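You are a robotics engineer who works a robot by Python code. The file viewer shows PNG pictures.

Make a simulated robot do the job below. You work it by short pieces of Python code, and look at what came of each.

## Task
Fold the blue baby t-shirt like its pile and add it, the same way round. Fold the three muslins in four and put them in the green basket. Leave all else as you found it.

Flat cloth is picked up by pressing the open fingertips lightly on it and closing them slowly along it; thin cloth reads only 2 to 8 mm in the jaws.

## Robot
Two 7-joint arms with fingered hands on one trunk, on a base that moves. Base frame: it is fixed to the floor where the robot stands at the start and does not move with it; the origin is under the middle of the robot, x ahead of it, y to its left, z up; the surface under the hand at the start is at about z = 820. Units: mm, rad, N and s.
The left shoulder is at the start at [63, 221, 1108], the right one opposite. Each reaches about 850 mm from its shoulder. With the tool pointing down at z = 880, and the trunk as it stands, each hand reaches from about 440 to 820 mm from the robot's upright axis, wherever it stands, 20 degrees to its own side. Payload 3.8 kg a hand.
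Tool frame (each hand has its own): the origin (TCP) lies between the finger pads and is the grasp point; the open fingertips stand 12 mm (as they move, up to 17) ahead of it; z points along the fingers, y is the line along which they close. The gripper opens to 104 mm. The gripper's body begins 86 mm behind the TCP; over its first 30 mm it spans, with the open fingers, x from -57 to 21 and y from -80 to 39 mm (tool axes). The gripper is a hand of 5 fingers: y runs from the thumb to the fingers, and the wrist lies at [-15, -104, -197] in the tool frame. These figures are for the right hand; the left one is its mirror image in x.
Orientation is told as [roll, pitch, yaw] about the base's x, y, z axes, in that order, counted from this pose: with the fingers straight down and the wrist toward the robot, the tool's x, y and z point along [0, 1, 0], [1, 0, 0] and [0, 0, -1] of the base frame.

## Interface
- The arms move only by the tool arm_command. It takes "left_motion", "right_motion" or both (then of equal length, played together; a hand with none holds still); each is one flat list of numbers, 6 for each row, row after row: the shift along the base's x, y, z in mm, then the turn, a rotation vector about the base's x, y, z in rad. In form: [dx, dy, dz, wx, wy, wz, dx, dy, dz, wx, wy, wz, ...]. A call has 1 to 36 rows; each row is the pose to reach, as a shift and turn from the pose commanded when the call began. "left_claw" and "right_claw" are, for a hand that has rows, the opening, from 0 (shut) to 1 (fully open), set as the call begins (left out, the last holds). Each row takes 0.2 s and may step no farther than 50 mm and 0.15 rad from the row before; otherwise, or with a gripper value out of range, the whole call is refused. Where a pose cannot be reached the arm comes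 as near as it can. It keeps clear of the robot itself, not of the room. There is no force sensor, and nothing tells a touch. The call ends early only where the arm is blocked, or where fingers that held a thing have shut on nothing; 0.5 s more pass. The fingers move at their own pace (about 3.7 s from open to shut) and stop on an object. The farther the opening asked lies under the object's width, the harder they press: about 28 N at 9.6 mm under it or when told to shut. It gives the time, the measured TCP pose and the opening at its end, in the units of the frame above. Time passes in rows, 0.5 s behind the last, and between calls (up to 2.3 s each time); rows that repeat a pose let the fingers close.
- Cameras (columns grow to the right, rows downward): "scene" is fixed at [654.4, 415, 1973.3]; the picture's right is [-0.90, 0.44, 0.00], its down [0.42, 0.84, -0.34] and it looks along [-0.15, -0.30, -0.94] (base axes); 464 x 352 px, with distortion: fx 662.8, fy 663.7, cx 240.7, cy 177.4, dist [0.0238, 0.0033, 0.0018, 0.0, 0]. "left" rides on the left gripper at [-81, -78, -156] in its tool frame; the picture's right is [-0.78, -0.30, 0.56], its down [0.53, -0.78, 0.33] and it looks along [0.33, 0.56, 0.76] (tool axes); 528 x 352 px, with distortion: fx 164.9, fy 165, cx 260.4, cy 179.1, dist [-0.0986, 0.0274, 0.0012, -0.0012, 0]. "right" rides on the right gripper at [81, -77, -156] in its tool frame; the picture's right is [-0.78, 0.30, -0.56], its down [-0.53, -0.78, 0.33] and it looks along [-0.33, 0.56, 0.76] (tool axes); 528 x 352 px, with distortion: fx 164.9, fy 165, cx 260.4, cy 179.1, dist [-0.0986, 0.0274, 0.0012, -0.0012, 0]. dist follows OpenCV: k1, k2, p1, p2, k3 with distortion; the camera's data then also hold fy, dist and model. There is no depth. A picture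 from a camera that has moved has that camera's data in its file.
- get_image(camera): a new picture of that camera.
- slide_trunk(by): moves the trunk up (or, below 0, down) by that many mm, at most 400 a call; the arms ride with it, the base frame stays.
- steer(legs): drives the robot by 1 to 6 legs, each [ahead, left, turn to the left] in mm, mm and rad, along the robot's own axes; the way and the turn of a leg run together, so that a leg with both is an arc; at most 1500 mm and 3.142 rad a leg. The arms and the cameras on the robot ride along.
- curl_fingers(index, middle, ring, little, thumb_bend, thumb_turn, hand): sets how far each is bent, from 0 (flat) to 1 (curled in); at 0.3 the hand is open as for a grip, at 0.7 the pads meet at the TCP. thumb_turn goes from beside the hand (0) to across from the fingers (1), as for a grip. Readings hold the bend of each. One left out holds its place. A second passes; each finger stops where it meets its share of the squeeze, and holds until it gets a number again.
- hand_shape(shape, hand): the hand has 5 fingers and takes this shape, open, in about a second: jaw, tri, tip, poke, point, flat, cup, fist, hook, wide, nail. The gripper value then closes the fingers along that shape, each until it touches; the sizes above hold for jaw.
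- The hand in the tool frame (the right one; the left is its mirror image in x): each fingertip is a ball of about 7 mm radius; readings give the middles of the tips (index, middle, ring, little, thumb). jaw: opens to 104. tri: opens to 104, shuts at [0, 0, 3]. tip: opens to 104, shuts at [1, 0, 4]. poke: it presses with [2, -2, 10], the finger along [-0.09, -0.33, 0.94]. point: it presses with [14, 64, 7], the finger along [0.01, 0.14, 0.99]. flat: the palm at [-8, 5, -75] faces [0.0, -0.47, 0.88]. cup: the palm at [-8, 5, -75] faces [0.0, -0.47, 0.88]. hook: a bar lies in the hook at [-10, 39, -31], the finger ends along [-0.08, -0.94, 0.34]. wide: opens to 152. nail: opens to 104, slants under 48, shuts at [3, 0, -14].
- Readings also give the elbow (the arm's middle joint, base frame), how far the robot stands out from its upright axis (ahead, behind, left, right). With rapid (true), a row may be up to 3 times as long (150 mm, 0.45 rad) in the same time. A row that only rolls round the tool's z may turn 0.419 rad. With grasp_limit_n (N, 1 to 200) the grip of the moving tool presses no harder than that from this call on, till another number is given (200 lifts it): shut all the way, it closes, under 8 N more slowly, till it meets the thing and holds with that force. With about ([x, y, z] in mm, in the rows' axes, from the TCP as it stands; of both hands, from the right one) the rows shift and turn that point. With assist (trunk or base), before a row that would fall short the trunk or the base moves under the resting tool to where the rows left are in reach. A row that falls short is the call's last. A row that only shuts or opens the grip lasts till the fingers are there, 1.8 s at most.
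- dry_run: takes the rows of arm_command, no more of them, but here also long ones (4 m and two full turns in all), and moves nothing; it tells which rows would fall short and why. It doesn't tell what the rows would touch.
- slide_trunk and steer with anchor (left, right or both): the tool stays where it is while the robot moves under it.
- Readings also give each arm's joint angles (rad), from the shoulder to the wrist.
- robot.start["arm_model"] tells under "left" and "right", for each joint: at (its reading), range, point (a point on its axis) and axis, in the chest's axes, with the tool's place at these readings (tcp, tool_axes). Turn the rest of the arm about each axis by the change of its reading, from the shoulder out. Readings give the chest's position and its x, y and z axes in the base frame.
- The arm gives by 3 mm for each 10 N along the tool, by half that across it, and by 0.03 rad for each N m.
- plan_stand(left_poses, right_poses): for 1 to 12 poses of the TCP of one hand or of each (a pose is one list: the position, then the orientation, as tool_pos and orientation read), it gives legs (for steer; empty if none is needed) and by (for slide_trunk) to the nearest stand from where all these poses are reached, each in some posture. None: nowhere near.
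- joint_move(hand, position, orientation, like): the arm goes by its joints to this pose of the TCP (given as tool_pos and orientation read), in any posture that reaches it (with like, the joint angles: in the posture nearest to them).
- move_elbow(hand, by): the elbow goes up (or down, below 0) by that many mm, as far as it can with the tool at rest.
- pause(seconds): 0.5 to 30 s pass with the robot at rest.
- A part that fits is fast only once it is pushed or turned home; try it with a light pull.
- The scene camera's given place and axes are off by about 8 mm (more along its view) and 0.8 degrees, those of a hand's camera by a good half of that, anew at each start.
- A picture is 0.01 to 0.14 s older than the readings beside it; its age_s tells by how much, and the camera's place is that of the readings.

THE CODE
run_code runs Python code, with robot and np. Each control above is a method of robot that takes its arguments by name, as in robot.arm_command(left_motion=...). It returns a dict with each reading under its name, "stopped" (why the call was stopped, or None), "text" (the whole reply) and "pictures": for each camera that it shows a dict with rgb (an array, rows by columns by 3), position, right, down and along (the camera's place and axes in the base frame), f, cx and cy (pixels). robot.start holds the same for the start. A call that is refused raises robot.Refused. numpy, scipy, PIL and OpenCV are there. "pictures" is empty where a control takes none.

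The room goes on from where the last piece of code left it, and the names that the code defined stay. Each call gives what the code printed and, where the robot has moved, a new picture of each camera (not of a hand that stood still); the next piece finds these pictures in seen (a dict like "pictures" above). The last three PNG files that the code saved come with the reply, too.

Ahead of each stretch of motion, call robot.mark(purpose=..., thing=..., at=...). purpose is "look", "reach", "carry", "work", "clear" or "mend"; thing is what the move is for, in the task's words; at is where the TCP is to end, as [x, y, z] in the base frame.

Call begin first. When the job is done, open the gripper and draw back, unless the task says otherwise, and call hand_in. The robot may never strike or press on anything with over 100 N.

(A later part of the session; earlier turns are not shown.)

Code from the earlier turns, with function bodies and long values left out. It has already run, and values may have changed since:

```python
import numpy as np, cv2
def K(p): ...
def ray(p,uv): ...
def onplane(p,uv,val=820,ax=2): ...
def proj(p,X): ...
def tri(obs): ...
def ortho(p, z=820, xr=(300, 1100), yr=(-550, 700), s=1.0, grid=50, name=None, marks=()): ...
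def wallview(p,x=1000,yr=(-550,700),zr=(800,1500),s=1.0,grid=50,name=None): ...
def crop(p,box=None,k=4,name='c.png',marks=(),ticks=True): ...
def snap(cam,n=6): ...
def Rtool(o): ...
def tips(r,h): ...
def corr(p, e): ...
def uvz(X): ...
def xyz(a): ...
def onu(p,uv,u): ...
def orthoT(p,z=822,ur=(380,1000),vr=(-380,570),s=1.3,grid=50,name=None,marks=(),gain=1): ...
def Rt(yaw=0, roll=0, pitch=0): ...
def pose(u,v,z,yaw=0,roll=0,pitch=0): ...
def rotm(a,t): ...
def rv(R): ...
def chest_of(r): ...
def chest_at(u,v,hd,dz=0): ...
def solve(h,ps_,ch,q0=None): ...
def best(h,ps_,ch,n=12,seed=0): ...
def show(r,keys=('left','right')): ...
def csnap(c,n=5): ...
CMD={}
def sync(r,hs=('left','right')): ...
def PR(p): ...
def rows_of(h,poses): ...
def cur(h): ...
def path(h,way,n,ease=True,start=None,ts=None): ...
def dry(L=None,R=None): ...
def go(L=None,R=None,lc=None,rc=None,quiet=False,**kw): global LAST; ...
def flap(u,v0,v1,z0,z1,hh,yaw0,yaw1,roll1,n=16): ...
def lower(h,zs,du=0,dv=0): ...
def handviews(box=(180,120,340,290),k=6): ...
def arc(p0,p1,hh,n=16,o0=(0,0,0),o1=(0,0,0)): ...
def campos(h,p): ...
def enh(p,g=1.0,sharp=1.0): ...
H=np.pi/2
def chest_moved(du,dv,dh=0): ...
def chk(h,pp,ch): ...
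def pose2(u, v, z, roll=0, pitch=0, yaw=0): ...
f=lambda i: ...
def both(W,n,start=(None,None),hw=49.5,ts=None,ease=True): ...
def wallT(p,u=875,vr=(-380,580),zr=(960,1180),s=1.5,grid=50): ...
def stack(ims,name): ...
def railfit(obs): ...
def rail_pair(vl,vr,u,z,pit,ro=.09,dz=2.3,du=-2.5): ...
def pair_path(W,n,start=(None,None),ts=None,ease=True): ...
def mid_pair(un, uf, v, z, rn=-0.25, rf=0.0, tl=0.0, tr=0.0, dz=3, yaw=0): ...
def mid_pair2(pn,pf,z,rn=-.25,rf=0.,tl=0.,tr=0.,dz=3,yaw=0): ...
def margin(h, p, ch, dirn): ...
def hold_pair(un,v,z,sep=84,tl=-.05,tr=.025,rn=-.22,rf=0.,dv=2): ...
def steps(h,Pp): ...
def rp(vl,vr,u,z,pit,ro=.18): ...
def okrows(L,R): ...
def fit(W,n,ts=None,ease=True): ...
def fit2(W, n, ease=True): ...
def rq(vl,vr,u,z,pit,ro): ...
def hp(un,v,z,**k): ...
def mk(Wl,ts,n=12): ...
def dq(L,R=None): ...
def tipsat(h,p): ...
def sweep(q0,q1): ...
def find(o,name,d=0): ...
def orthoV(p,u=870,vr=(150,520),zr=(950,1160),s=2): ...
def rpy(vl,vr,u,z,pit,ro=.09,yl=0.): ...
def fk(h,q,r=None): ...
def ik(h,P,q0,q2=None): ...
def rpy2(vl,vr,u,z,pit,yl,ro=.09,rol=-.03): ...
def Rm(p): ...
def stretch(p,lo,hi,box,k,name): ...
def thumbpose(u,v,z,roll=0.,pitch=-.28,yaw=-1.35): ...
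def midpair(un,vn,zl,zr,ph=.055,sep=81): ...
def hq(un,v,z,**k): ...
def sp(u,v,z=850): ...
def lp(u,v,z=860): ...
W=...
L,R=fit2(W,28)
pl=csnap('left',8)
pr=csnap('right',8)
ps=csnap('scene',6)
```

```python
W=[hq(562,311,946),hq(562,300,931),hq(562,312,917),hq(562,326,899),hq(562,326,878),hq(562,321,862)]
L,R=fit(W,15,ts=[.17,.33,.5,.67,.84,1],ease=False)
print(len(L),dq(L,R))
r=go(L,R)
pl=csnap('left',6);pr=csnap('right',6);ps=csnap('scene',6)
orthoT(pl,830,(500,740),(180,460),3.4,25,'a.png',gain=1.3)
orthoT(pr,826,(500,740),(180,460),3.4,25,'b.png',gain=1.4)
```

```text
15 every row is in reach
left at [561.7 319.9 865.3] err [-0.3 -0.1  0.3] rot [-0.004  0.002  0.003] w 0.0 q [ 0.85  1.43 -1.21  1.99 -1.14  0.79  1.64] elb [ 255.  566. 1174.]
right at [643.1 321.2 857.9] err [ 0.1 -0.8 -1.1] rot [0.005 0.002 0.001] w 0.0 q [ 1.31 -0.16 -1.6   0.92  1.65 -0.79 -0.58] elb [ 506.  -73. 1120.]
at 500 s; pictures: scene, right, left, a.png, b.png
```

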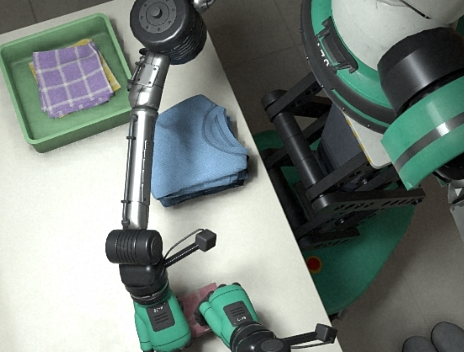

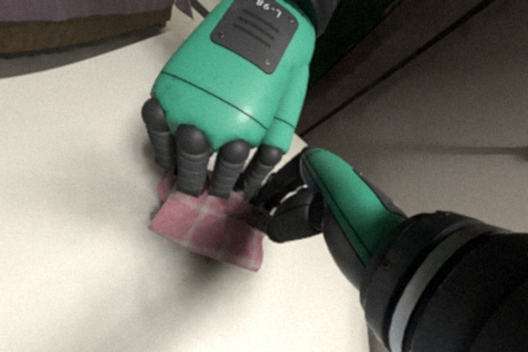

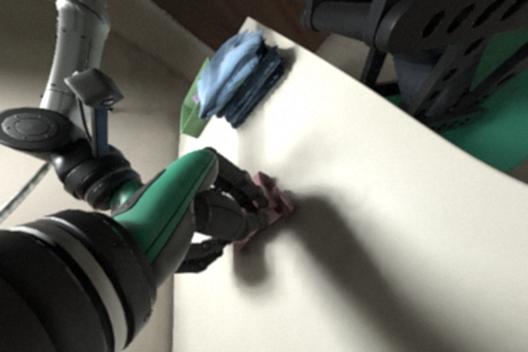

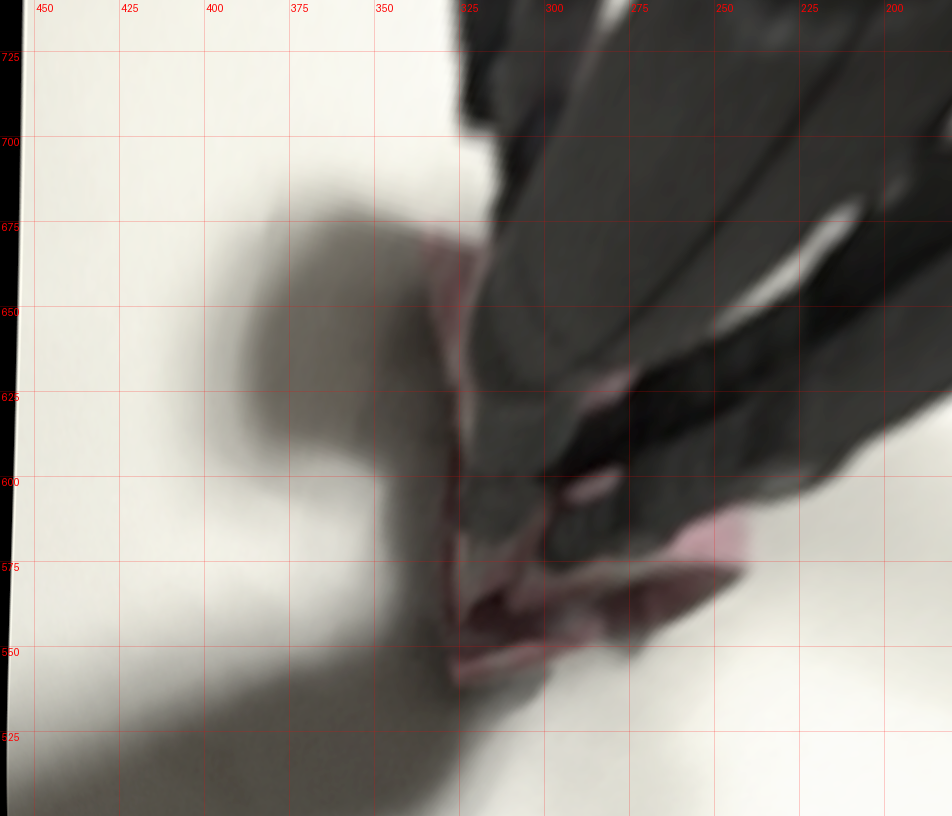

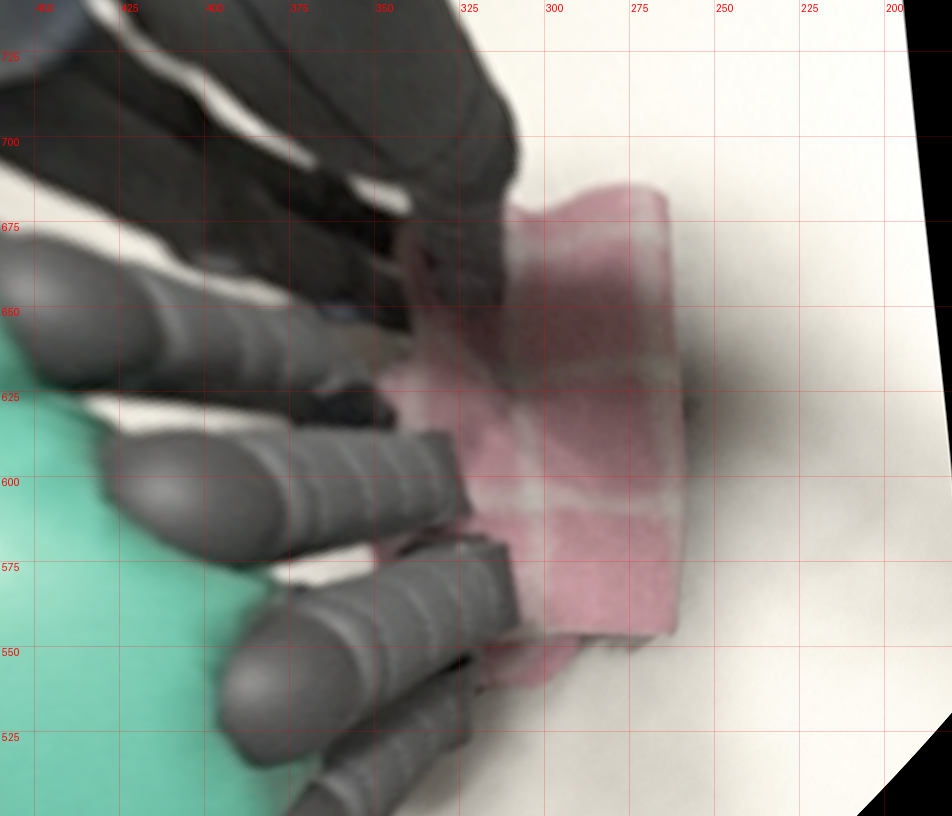

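```python
W=[hq(562,300,872),hq(562,264,870),hq(562,234,850)]
L,R=fit2(W,9)
print(len(L),dq(L,R))
r=go(L,R)
pl=csnap('left',6);pr=csnap('right',6);ps=csnap('scene',6)
orthoT(pl,830,(500,740),(160,420),3.6,25,'a.png',gain=1.3)
orthoT(ps,828,(500,740),(160,420),3.6,25,'b.png',gain=1.3)
crop(pl,(200,170,380,340),5,'c.png')
```

```text
9 every row is in reach
left at [562.2 232.9 853.3] err [ 0.2 -0.1  0.3] rot [-0.002  0.002  0.002] w 0.0 q [ 0.9   1.25 -1.3   2.08 -1.46  0.72  2.  ] elb [ 294.  552. 1141.]
right at [642.6 234.4 846.2] err [-0.4 -0.6 -0.8] rot [0.007 0.    0.003] w 0.0 q [ 1.31  0.16 -1.64  1.27  1.61 -0.75 -0.53] elb [ 519. -165. 1117.]
at 511 s; pictures: scene, right, left, a.png, b.png, c.png
```

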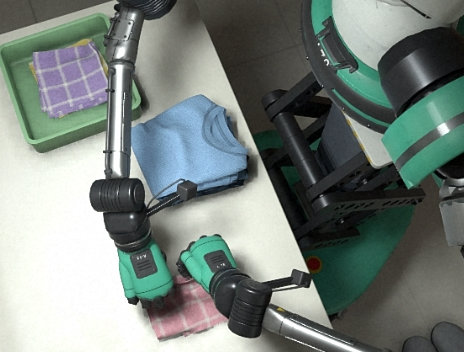

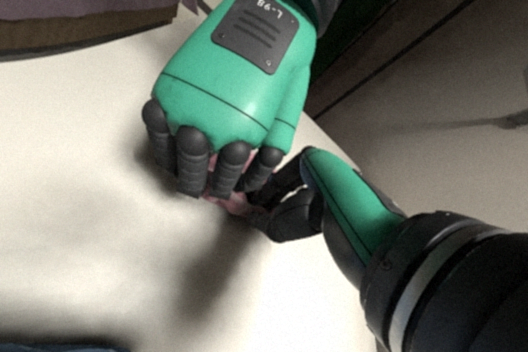

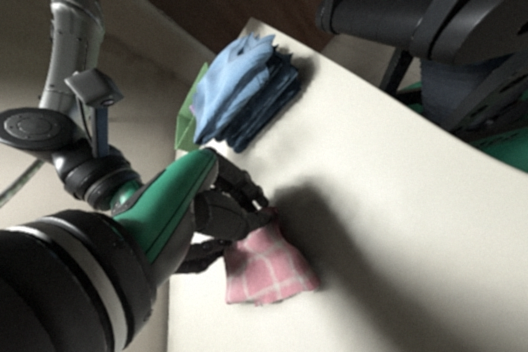

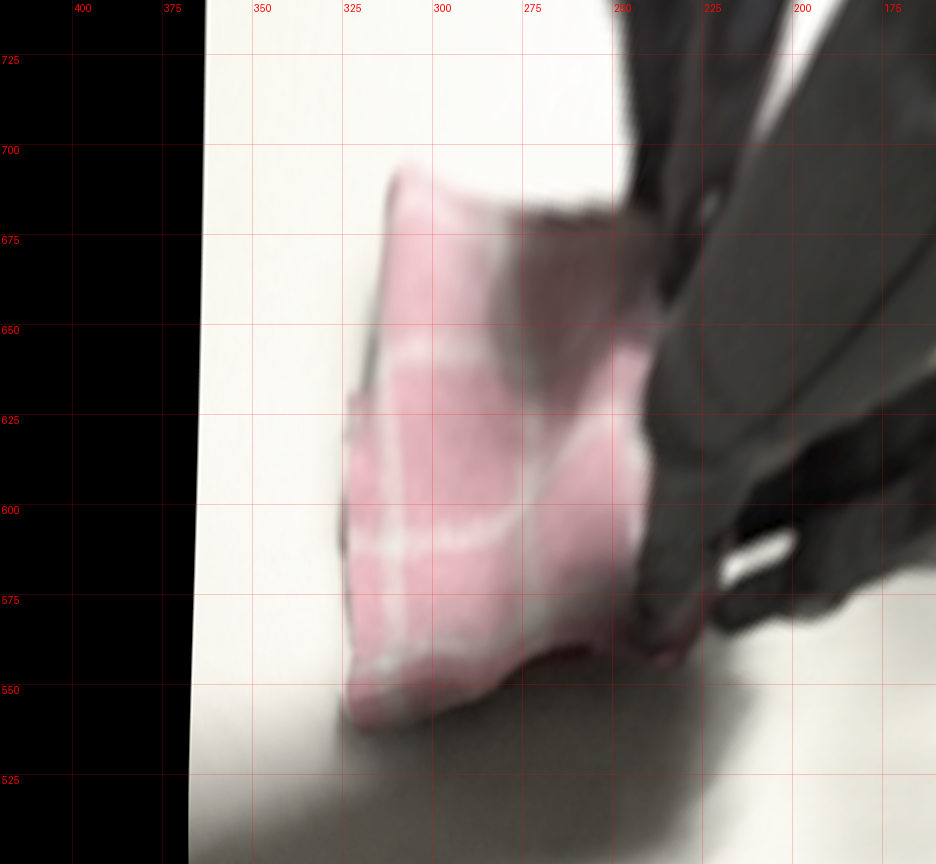

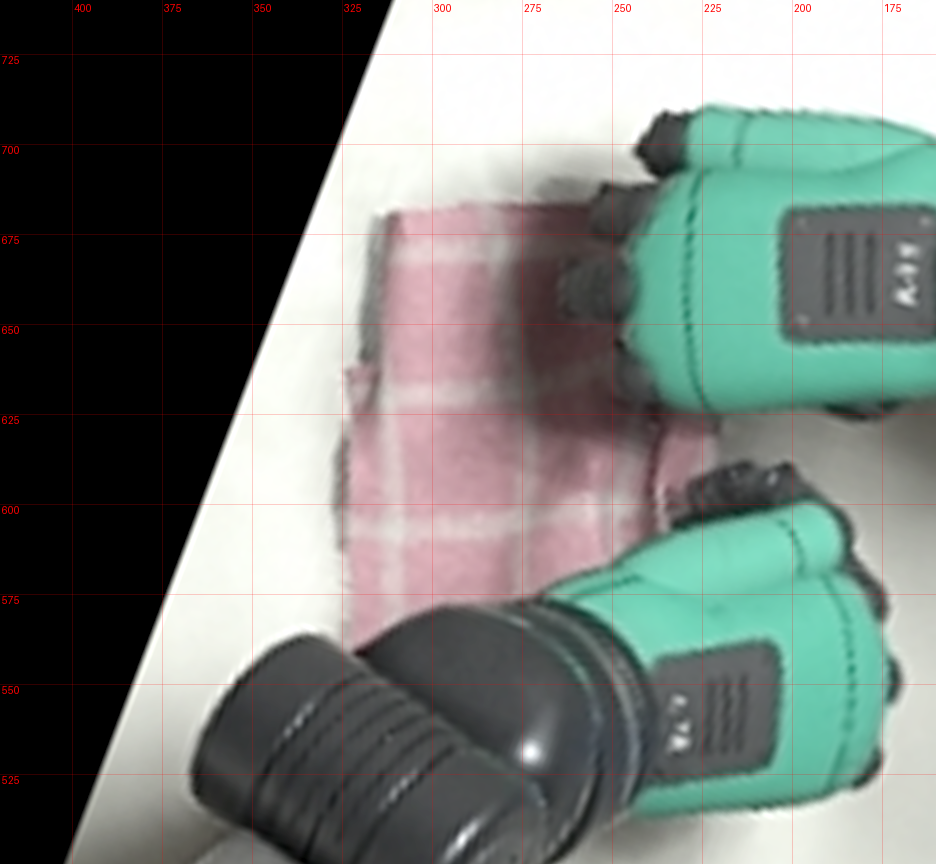

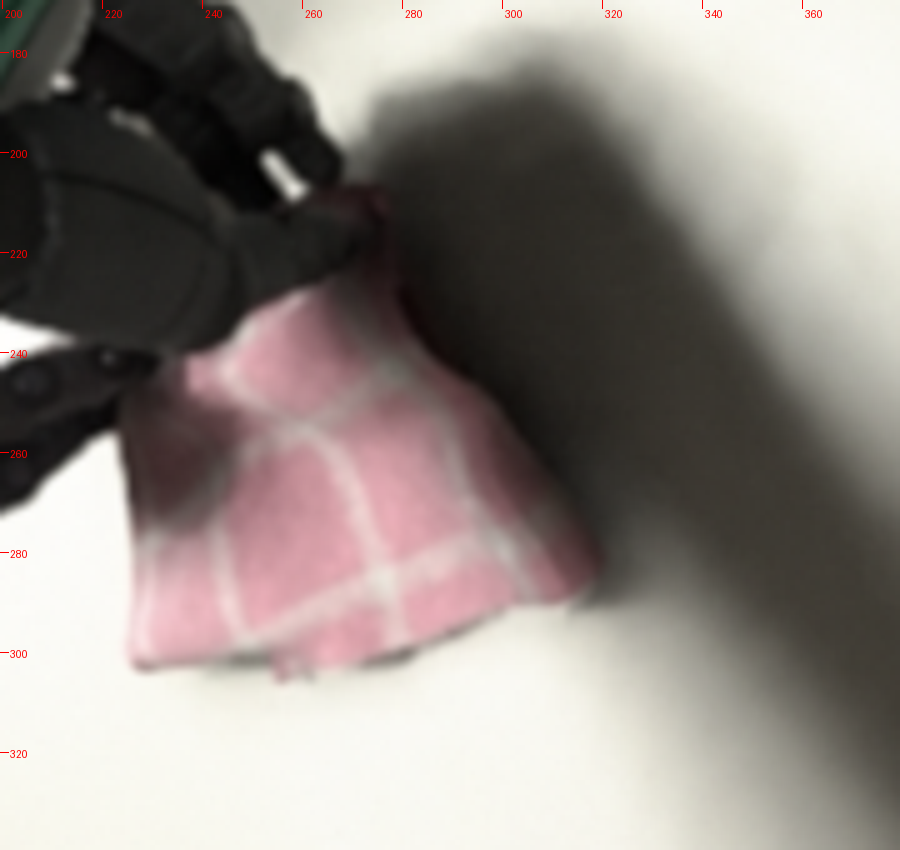

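```python
c0=hq(562,232,851)
W=[c0,hq(561,234,878),(pose(545,320,900,-1.3,-.03,-.25),pose(655,280,885,H,.03,0)),(pose(525,405,900,-.9,0,-.3),pose(663,308,866,H,.03,0))]
L,R=fit(W,15,ts=[.22,.42,.72,1])
print(len(L),dq(L,R),steps('left',L),steps('right',R))
r=go(L,R,lc=.42,rc=.36)
pl=csnap('left',6);pr=csnap('right',6);ps=csnap('scene',4)
tr_=uvz(tips(r,'right'));print(tr_.round(0))
orthoT(pl,830,(500,740),(160,420),3.6,25,'a.png',gain=1.3)
orthoT(pr,826,(500,740),(160,420),3.6,25,'b.png',gain=1.5,marks=list(tr_))
crop(pl,(200,80,360,240),6,'c.png')
```

```text
15 every row is in reach (np.float64(32.4), 0.098) (np.float64(17.4), 0.002)
left at [524.7 405.3 899.8] err [-0.3  0.3 -0.2] rot [-0.002 -0.003  0.004] w 42.8 q [ 0.94  1.9  -1.48  2.23 -0.73  0.28  1.59] elb [ 152.  560. 1260.]
right at [662.2 307.7 865.4] err [-0.8 -0.3 -0.6] rot [0.    0.002 0.003] w 36.4 q [ 1.32 -0.14 -1.57  0.88  1.68 -0.82 -0.65] elb [ 508.  -78. 1123.]
[[656. 333. 862.]
 [673. 334. 862.]
 [689. 335. 866.]
 [706. 336. 878.]
 [663. 281. 862.]]
at 516 s; pictures: scene, right, left, a.png, b.png, c.png
```

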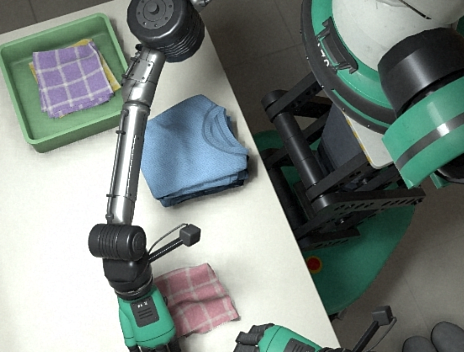

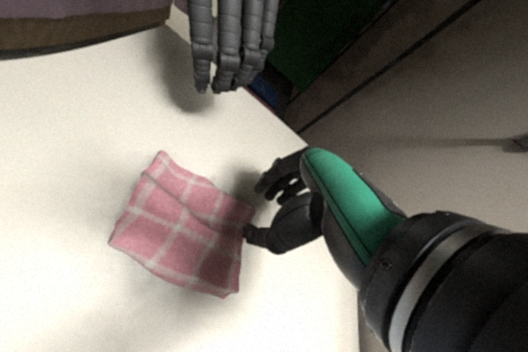

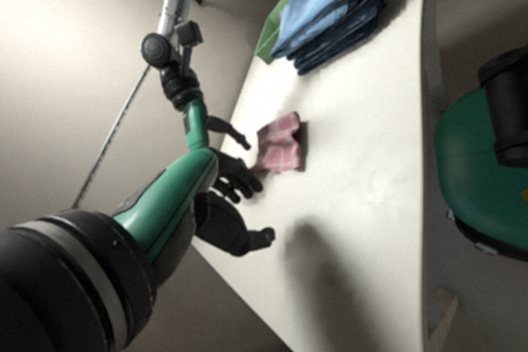

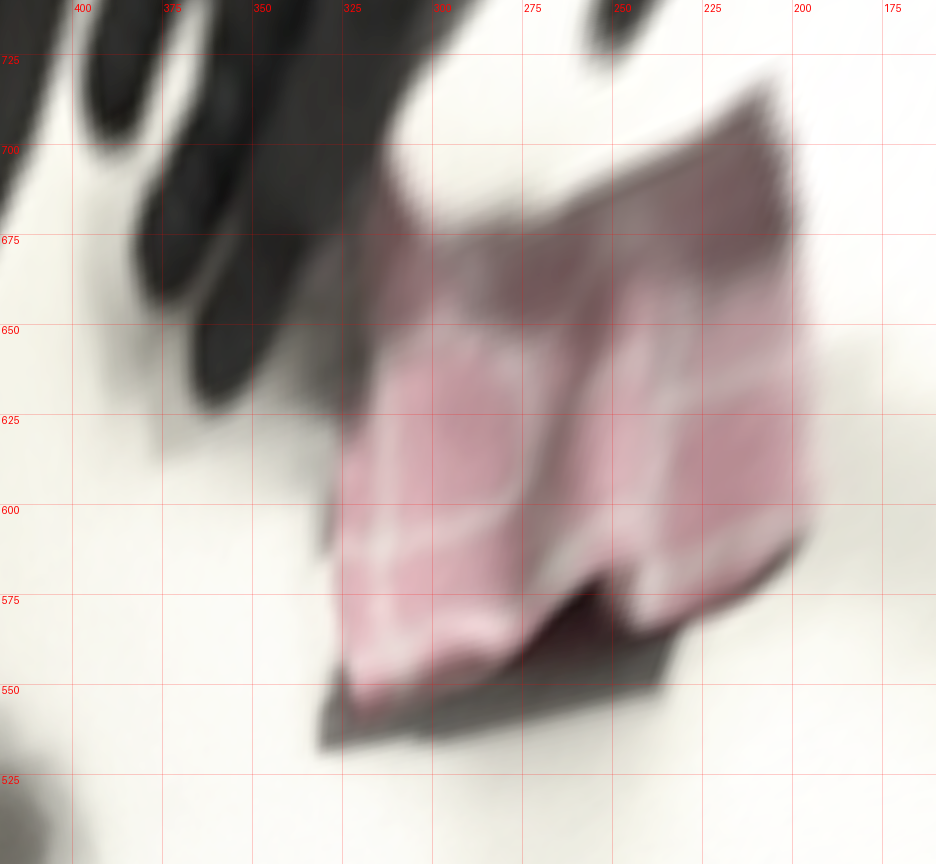

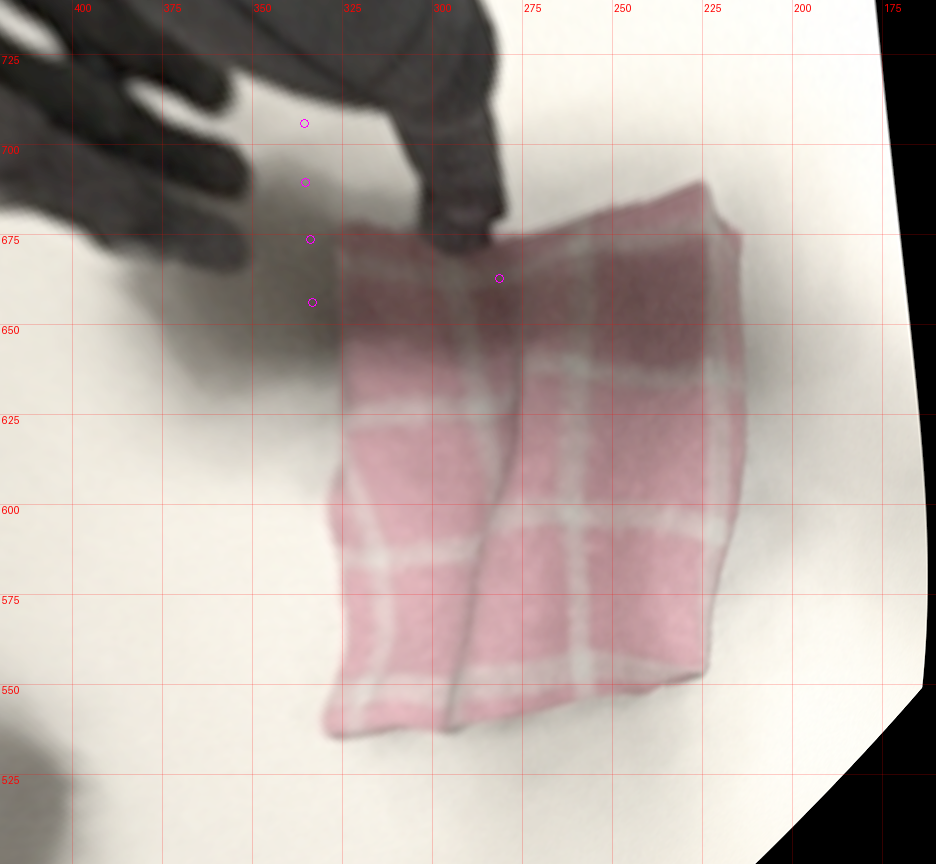

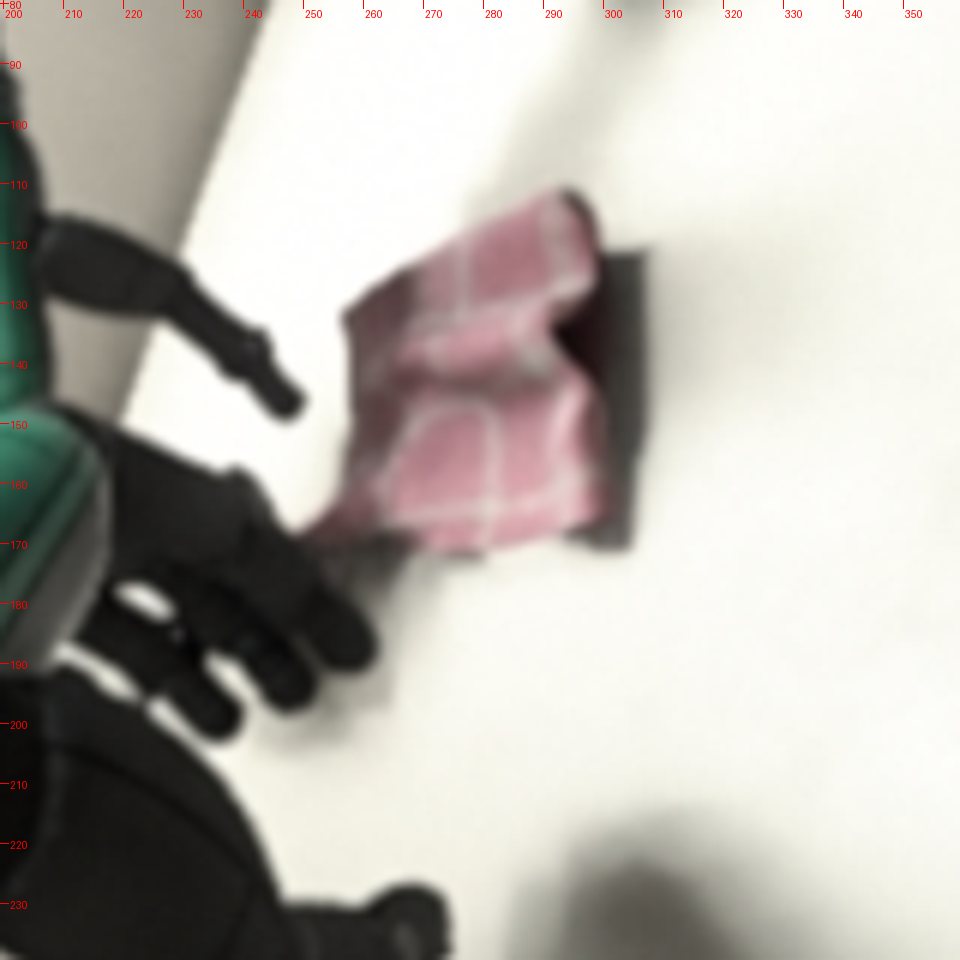

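```python
P=pose(662,316,825.3,H,.005,0)
R=path('right',[pose(662,315,846,H,.01,0),P],7,ts=[.5,1])
r=go(None,R,rc=.31)
print(uvz(tips(r,'right')).round(1))
pr=csnap('right',4);crop(pr,(170,150,310,270),7,'a.png')
```

```text
right at [661.2 316.3 830.1] err [-0.8  0.3  4.8] rot [-0.005  0.002  0.003] w 34.4 q [ 1.25 -0.26 -1.56  0.67  1.68 -0.83 -0.76] elb [ 490.  -45. 1109.]
[[655.3 339.4 826.4]
 [672.3 339.8 826.1]
 [688.9 341.  830.3]
 [704.5 342.2 842.7]
 [661.  291.4 826.9]]
at 518 s; pictures: scene, right, a.png
```

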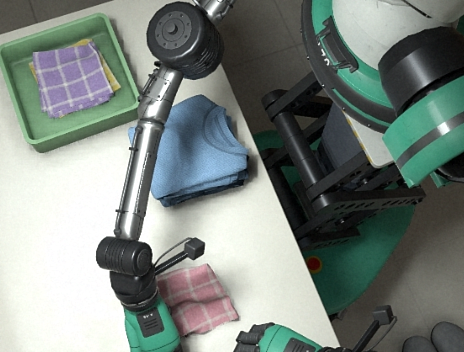

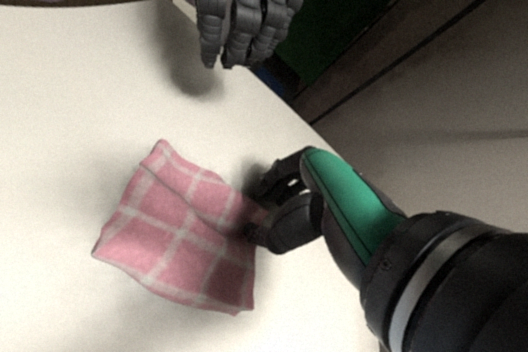

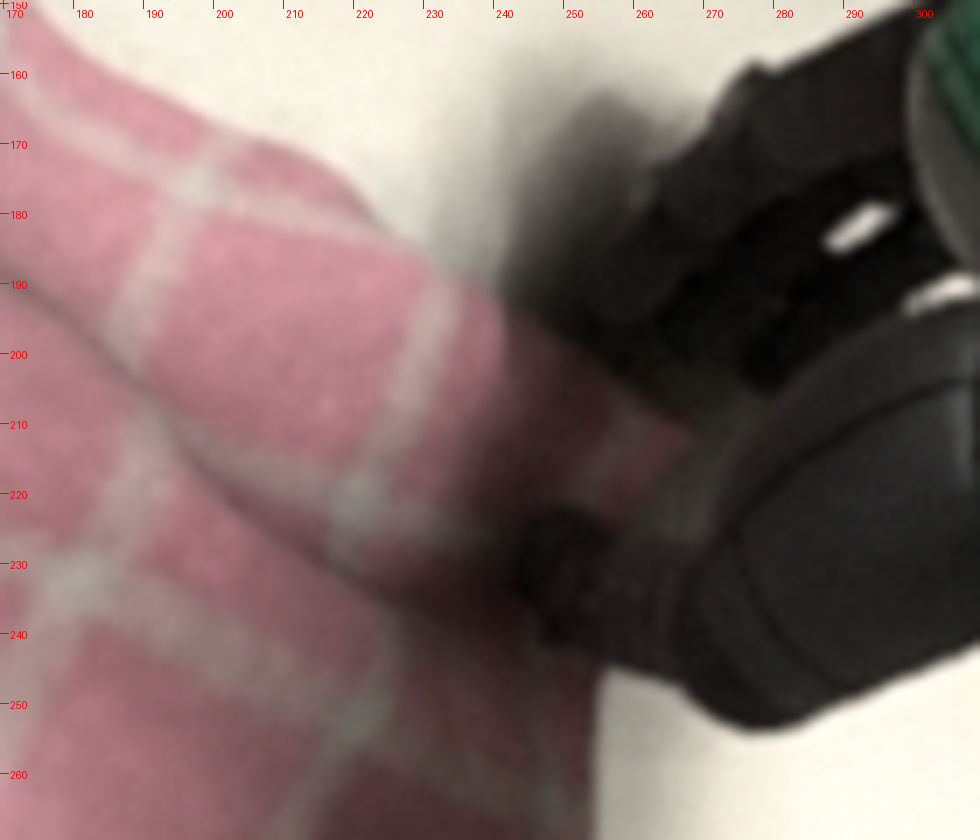

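```python
P=pose(662,316,826.3,H,.005,0)
r=go(None,[P]*7,rc=0,grasp_limit_n=10)
print(uvz(tips(r,'right')).round(1))
R=path('right',[pose(662,314,846,H,.005,0),pose(666,296,895,H,0,0)],9,ts=[.45,1])
r=go(None,R)
print(uvz(tips(r,'right')).round(1))
pl=csnap('left',6);pr=csnap('right',6)
crop(pr,(100,120,320,320),4,'a.png');crop(pl,(190,70,340,220),6,'b.png')
```

```text
right at [661.4 315.3 830.4] err [-0.6 -0.7  4.1] rot [-0.005  0.     0.003] w 1.8 q [ 1.25 -0.26 -1.56  0.69  1.67 -0.82 -0.75] elb [ 490.  -47. 1109.]
[[656.1 312.8 828.6]
 [672.6 316.  827.5]
 [689.2 313.6 829.7]
 [704.5 316.8 842. ]
 [660.9 298.2 827.1]]
right at [665.7 295.3 894.9] err [-0.3 -0.7 -0.1] rot [0.005 0.002 0.003] w 0.0 q [ 1.38 -0.09 -1.57  0.97  1.68 -0.87 -0.59] elb [ 518.  -92. 1140.]
[[660.1 293.2 891.6]
 [675.7 293.3 891.9]
 [693.5 293.6 894.1]
 [708.8 296.8 906.4]
 [666.  280.9 893. ]]
at 522 s; pictures: scene, right, a.png, b.png
```

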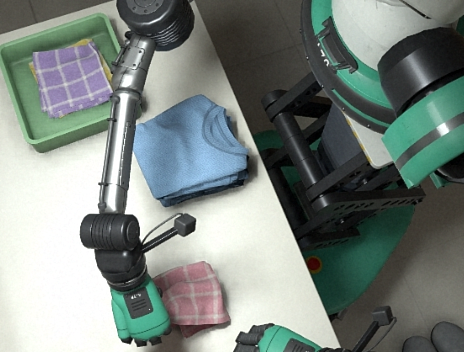

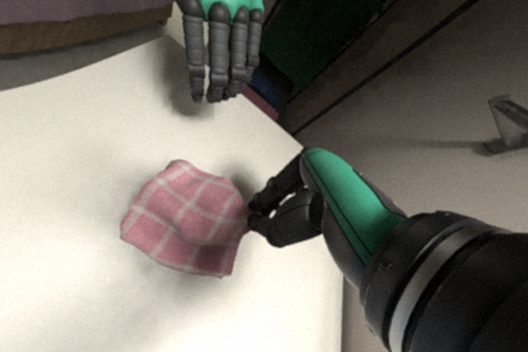

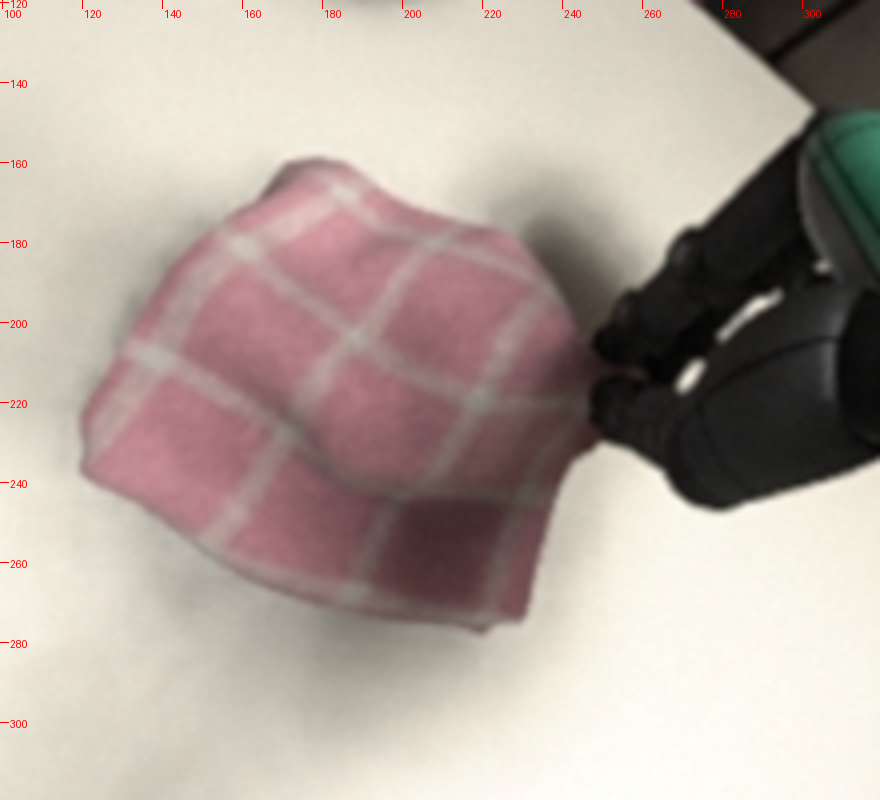

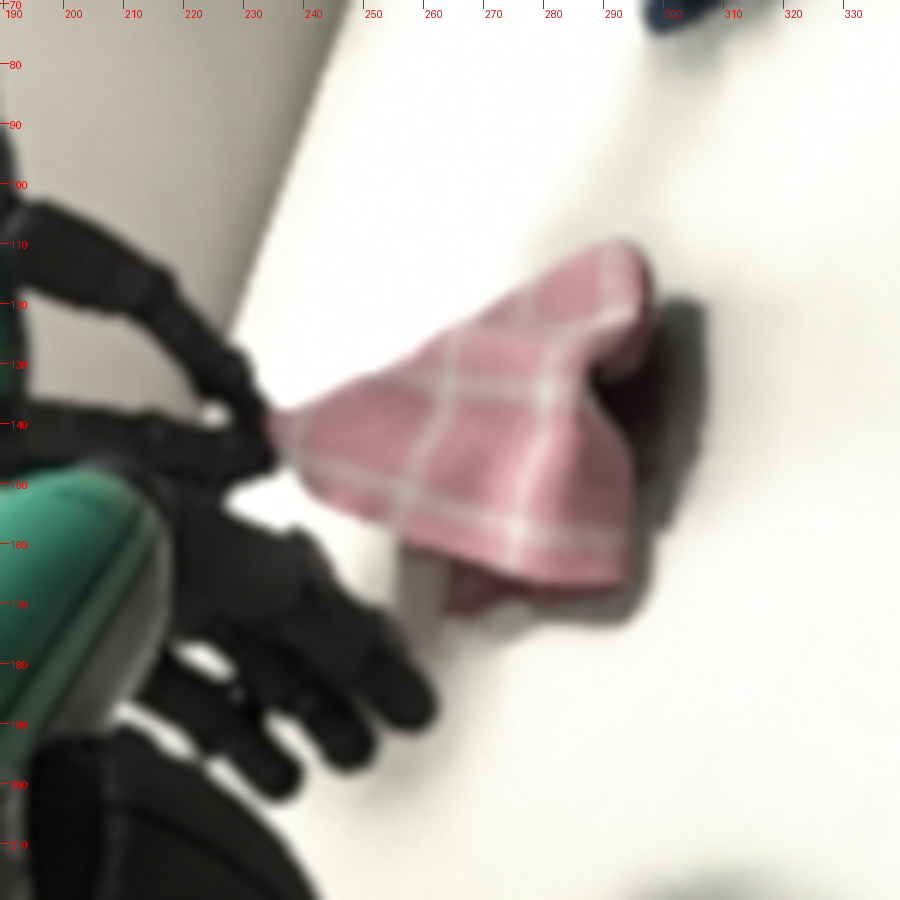

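```python
R=path('right',[pose2(632,256,903,.03,-.08,.95),pose2(594,208,882,.05,-.15,.25)],13)
print(steps('right',R),robot.dry_run(right_motion=rows_of('right',R))['text'][:100])
r=go(None,R)
pl=csnap('left',6);pr=csnap('right',6);ps=csnap('scene',4)
orthoT(pr,824,(500,740),(160,420),3.6,25,'a.png',gain=1.3)
orthoT(ps,824,(500,740),(160,420),3.6,25,'b.png',gain=1.3)
q0=np.array(r['left_joint angles'])
T=pose2(590,375,915,0,-.15,-1.45)
qn,c=ik('left',T,np.array([0,.9,-.1,2,1.5,-1.2,-1.3]),.9);print(qn.round(2),c)
for t in np.linspace(0,1,9):
    p_,M_,e_=fk('left',q0+(qn-q0)*t);print(uvz(p_).round(0),M_[:,2].round(2),M_[:,1].round(2),uvz(e_).round(0))
```

```text
(np.float64(11.6), 0.134) every row is in reach
right fingertips at the last pose, as now bent (base frame): [[608.0, 158.0, 8
right at [593.2 207.2 881.9] err [-0.8 -0.8 -0.1] rot [ 0.004 -0.002  0.002] w 0.0 q [ 1.32  0.18 -1.77  1.87  0.38 -1.42  1.69] elb [ 519. -172. 1116.]
[ 0.25  0.9  -0.04  1.7   1.7  -1.59 -1.28] 1.7265931118855112e-07
[524. 405. 900.] [ 0.3  -0.03 -0.95] [ 0.52 -0.83  0.19] [ 151.  560. 1260.]
[616. 414. 939.] [ 0.55  0.04 -0.83] [ 0.51 -0.81  0.29] [ 184.  568. 1243.]
[683. 437. 970.] [ 0.66  0.2  -0.72] [ 0.57 -0.76  0.32] [ 212.  571. 1220.]
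[718. 465. 979.] [ 0.63  0.37 -0.69] [ 0.68 -0.68  0.26] [ 235.  570. 1194.]
[724. 484. 965.] [ 0.48  0.48 -0.73] [ 0.78 -0.62  0.11] [ 253.  565. 1165.]
[705. 482. 935.] [ 0.3   0.49 -0.82] [ 0.78 -0.62 -0.08] [ 265.  556. 1134.]
[671. 456. 908.] [ 0.13  0.38 -0.91] [ 0.64 -0.74 -0.22] [ 271.  543. 1102.]
[630. 414. 900.] [ 0.03  0.17 -0.98] [ 0.36 -0.92 -0.15] [ 271.  527. 1071.]
[590. 375. 915.] [ 0.   -0.15 -0.99] [ 0.03 -0.99  0.15] [ 264.  509. 1040.]
at 525 s; pictures: scene, right, a.png, b.png
```

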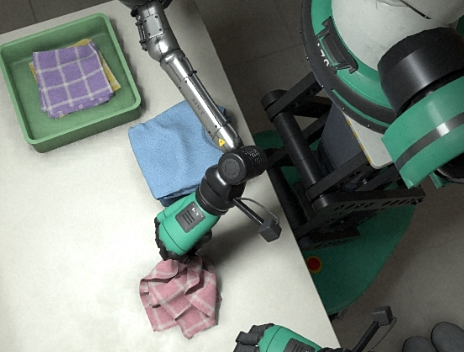

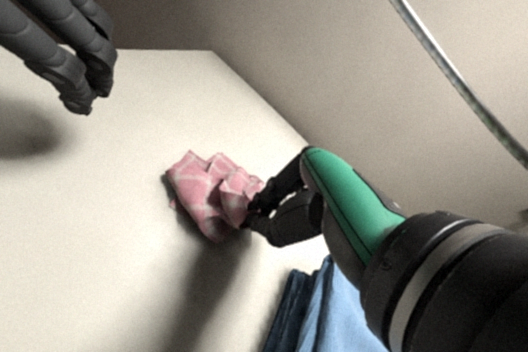

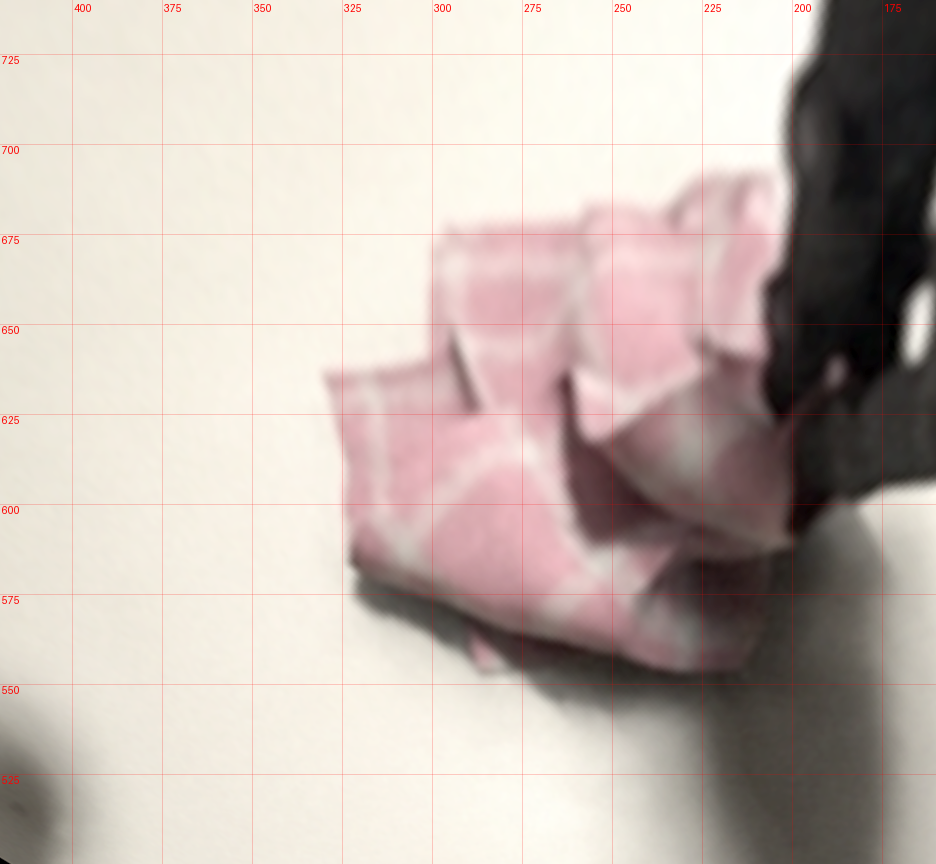

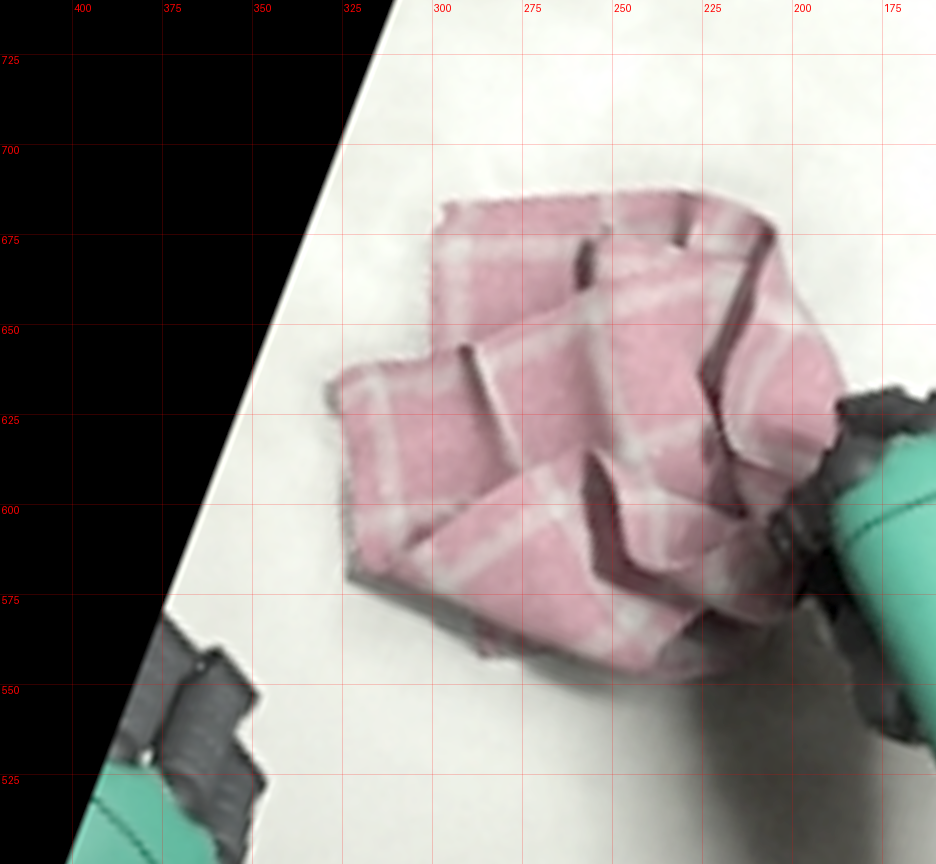

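```python
T=pose2(616,330,888,.05,-.08,-1.46)
qn,c=ik('left',T,np.array([0,.9,-.1,2,1.5,-1.2,-1.3]),.8);print(qn.round(2),c)
print(min(uvz(fk('left',q0+(qn-q0)*t)[0])[2] for t in np.linspace(0,1,30)))
robot.mark(purpose='mend',thing='pink muslin',at=list(map(float,T[:3])))
r=robot.joint_move(hand='left',position=T[:3],orientation=T[3:],like=[float(x) for x in qn]);LAST=r
print(r['text'][:300]);print(uvz(r['left_tool_pos']),r['left_joint angles'],uvz(r['left_elbow']))
CMD['left']=PR(T)
pl=csnap('left',6)
tl_=uvz(tips(r,'left'));print(tl_.round(0))
orthoT(pl,827,(520,720),(200,400),4.5,25,'a.png',gain=1.3,marks=list(tl_))
```

```text
[ 0.33  0.8  -0.18  1.73  1.52 -1.51 -1.23] 1.5242115201924007e-07
881.3006280371865
time_s: 529.0
left_tool_pos: [643.4, 271.8, 888.3]
left_orientation: [0.047, -0.082, -1.553]
left_grip_width: 42.8
left_shape: jaw
left_bend: [0.53, 0.53, 0.53, 0.53, 0.53, 1.0]
left_fingertips: [[-6.1, 28.5, 4.2], [11.1, 28.9, 3.7], [28.0, 29.3, -0.1], [41.6, 31.3, -12.4], [0.4, -29.7, 2.7]]
left_j
[615.709 329.76  888.3  ] [0.332, 0.801, -0.183, 1.724, 1.522, -1.515, -1.23] [ 285.348  488.28  1022.1  ]
[[613. 301. 886.]
 [630. 302. 888.]
 [647. 304. 892.]
 [660. 304. 905.]
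 [613. 359. 883.]]
at 529 s; pictures: scene, left, a.png
```

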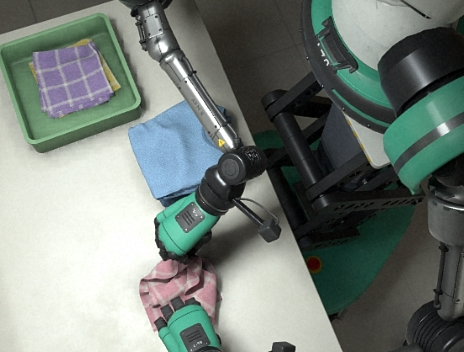

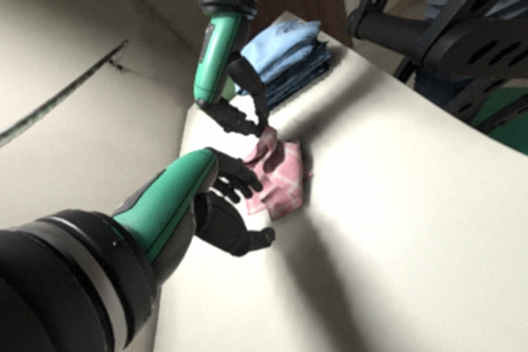

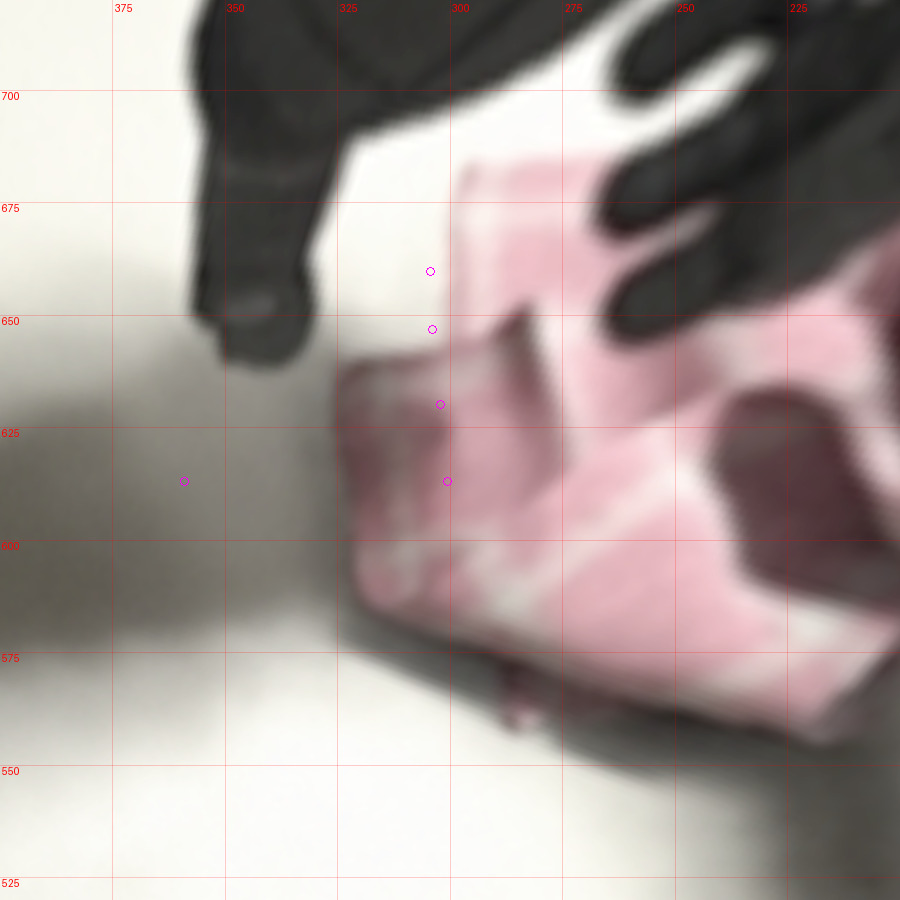

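```python
P=pose2(619,309,833,.05,-.05,-1.46)
L=path('left',[pose2(619,311,856,.05,-.06,-1.46),P],8,ts=[.5,1])
r=go(L,lc=.31)
tl_=uvz(tips(r,'left'));print(tl_.round(1))
pl=csnap('left',6);pr=csnap('right',4)
crop(pl,(215,150,335,270),7,'a.png');crop(pr,(120,100,280,260),6,'b.png')
```

```text
left at [619.  308.5 837.9] err [-0.  -0.5  4.9] rot [-0.006 -0.002  0.   ] w 31.8 q [ 0.32  0.74 -0.27  1.67  1.42 -1.43 -1.27] elb [ 287.  473. 1007.]
[[615.6 285.9 834.7]
 [632.7 286.  835.8]
 [649.7 287.9 840.3]
 [662.1 288.  853.7]
 [616.3 332.  834.3]]
at 531 s; pictures: scene, left, a.png, b.png
```

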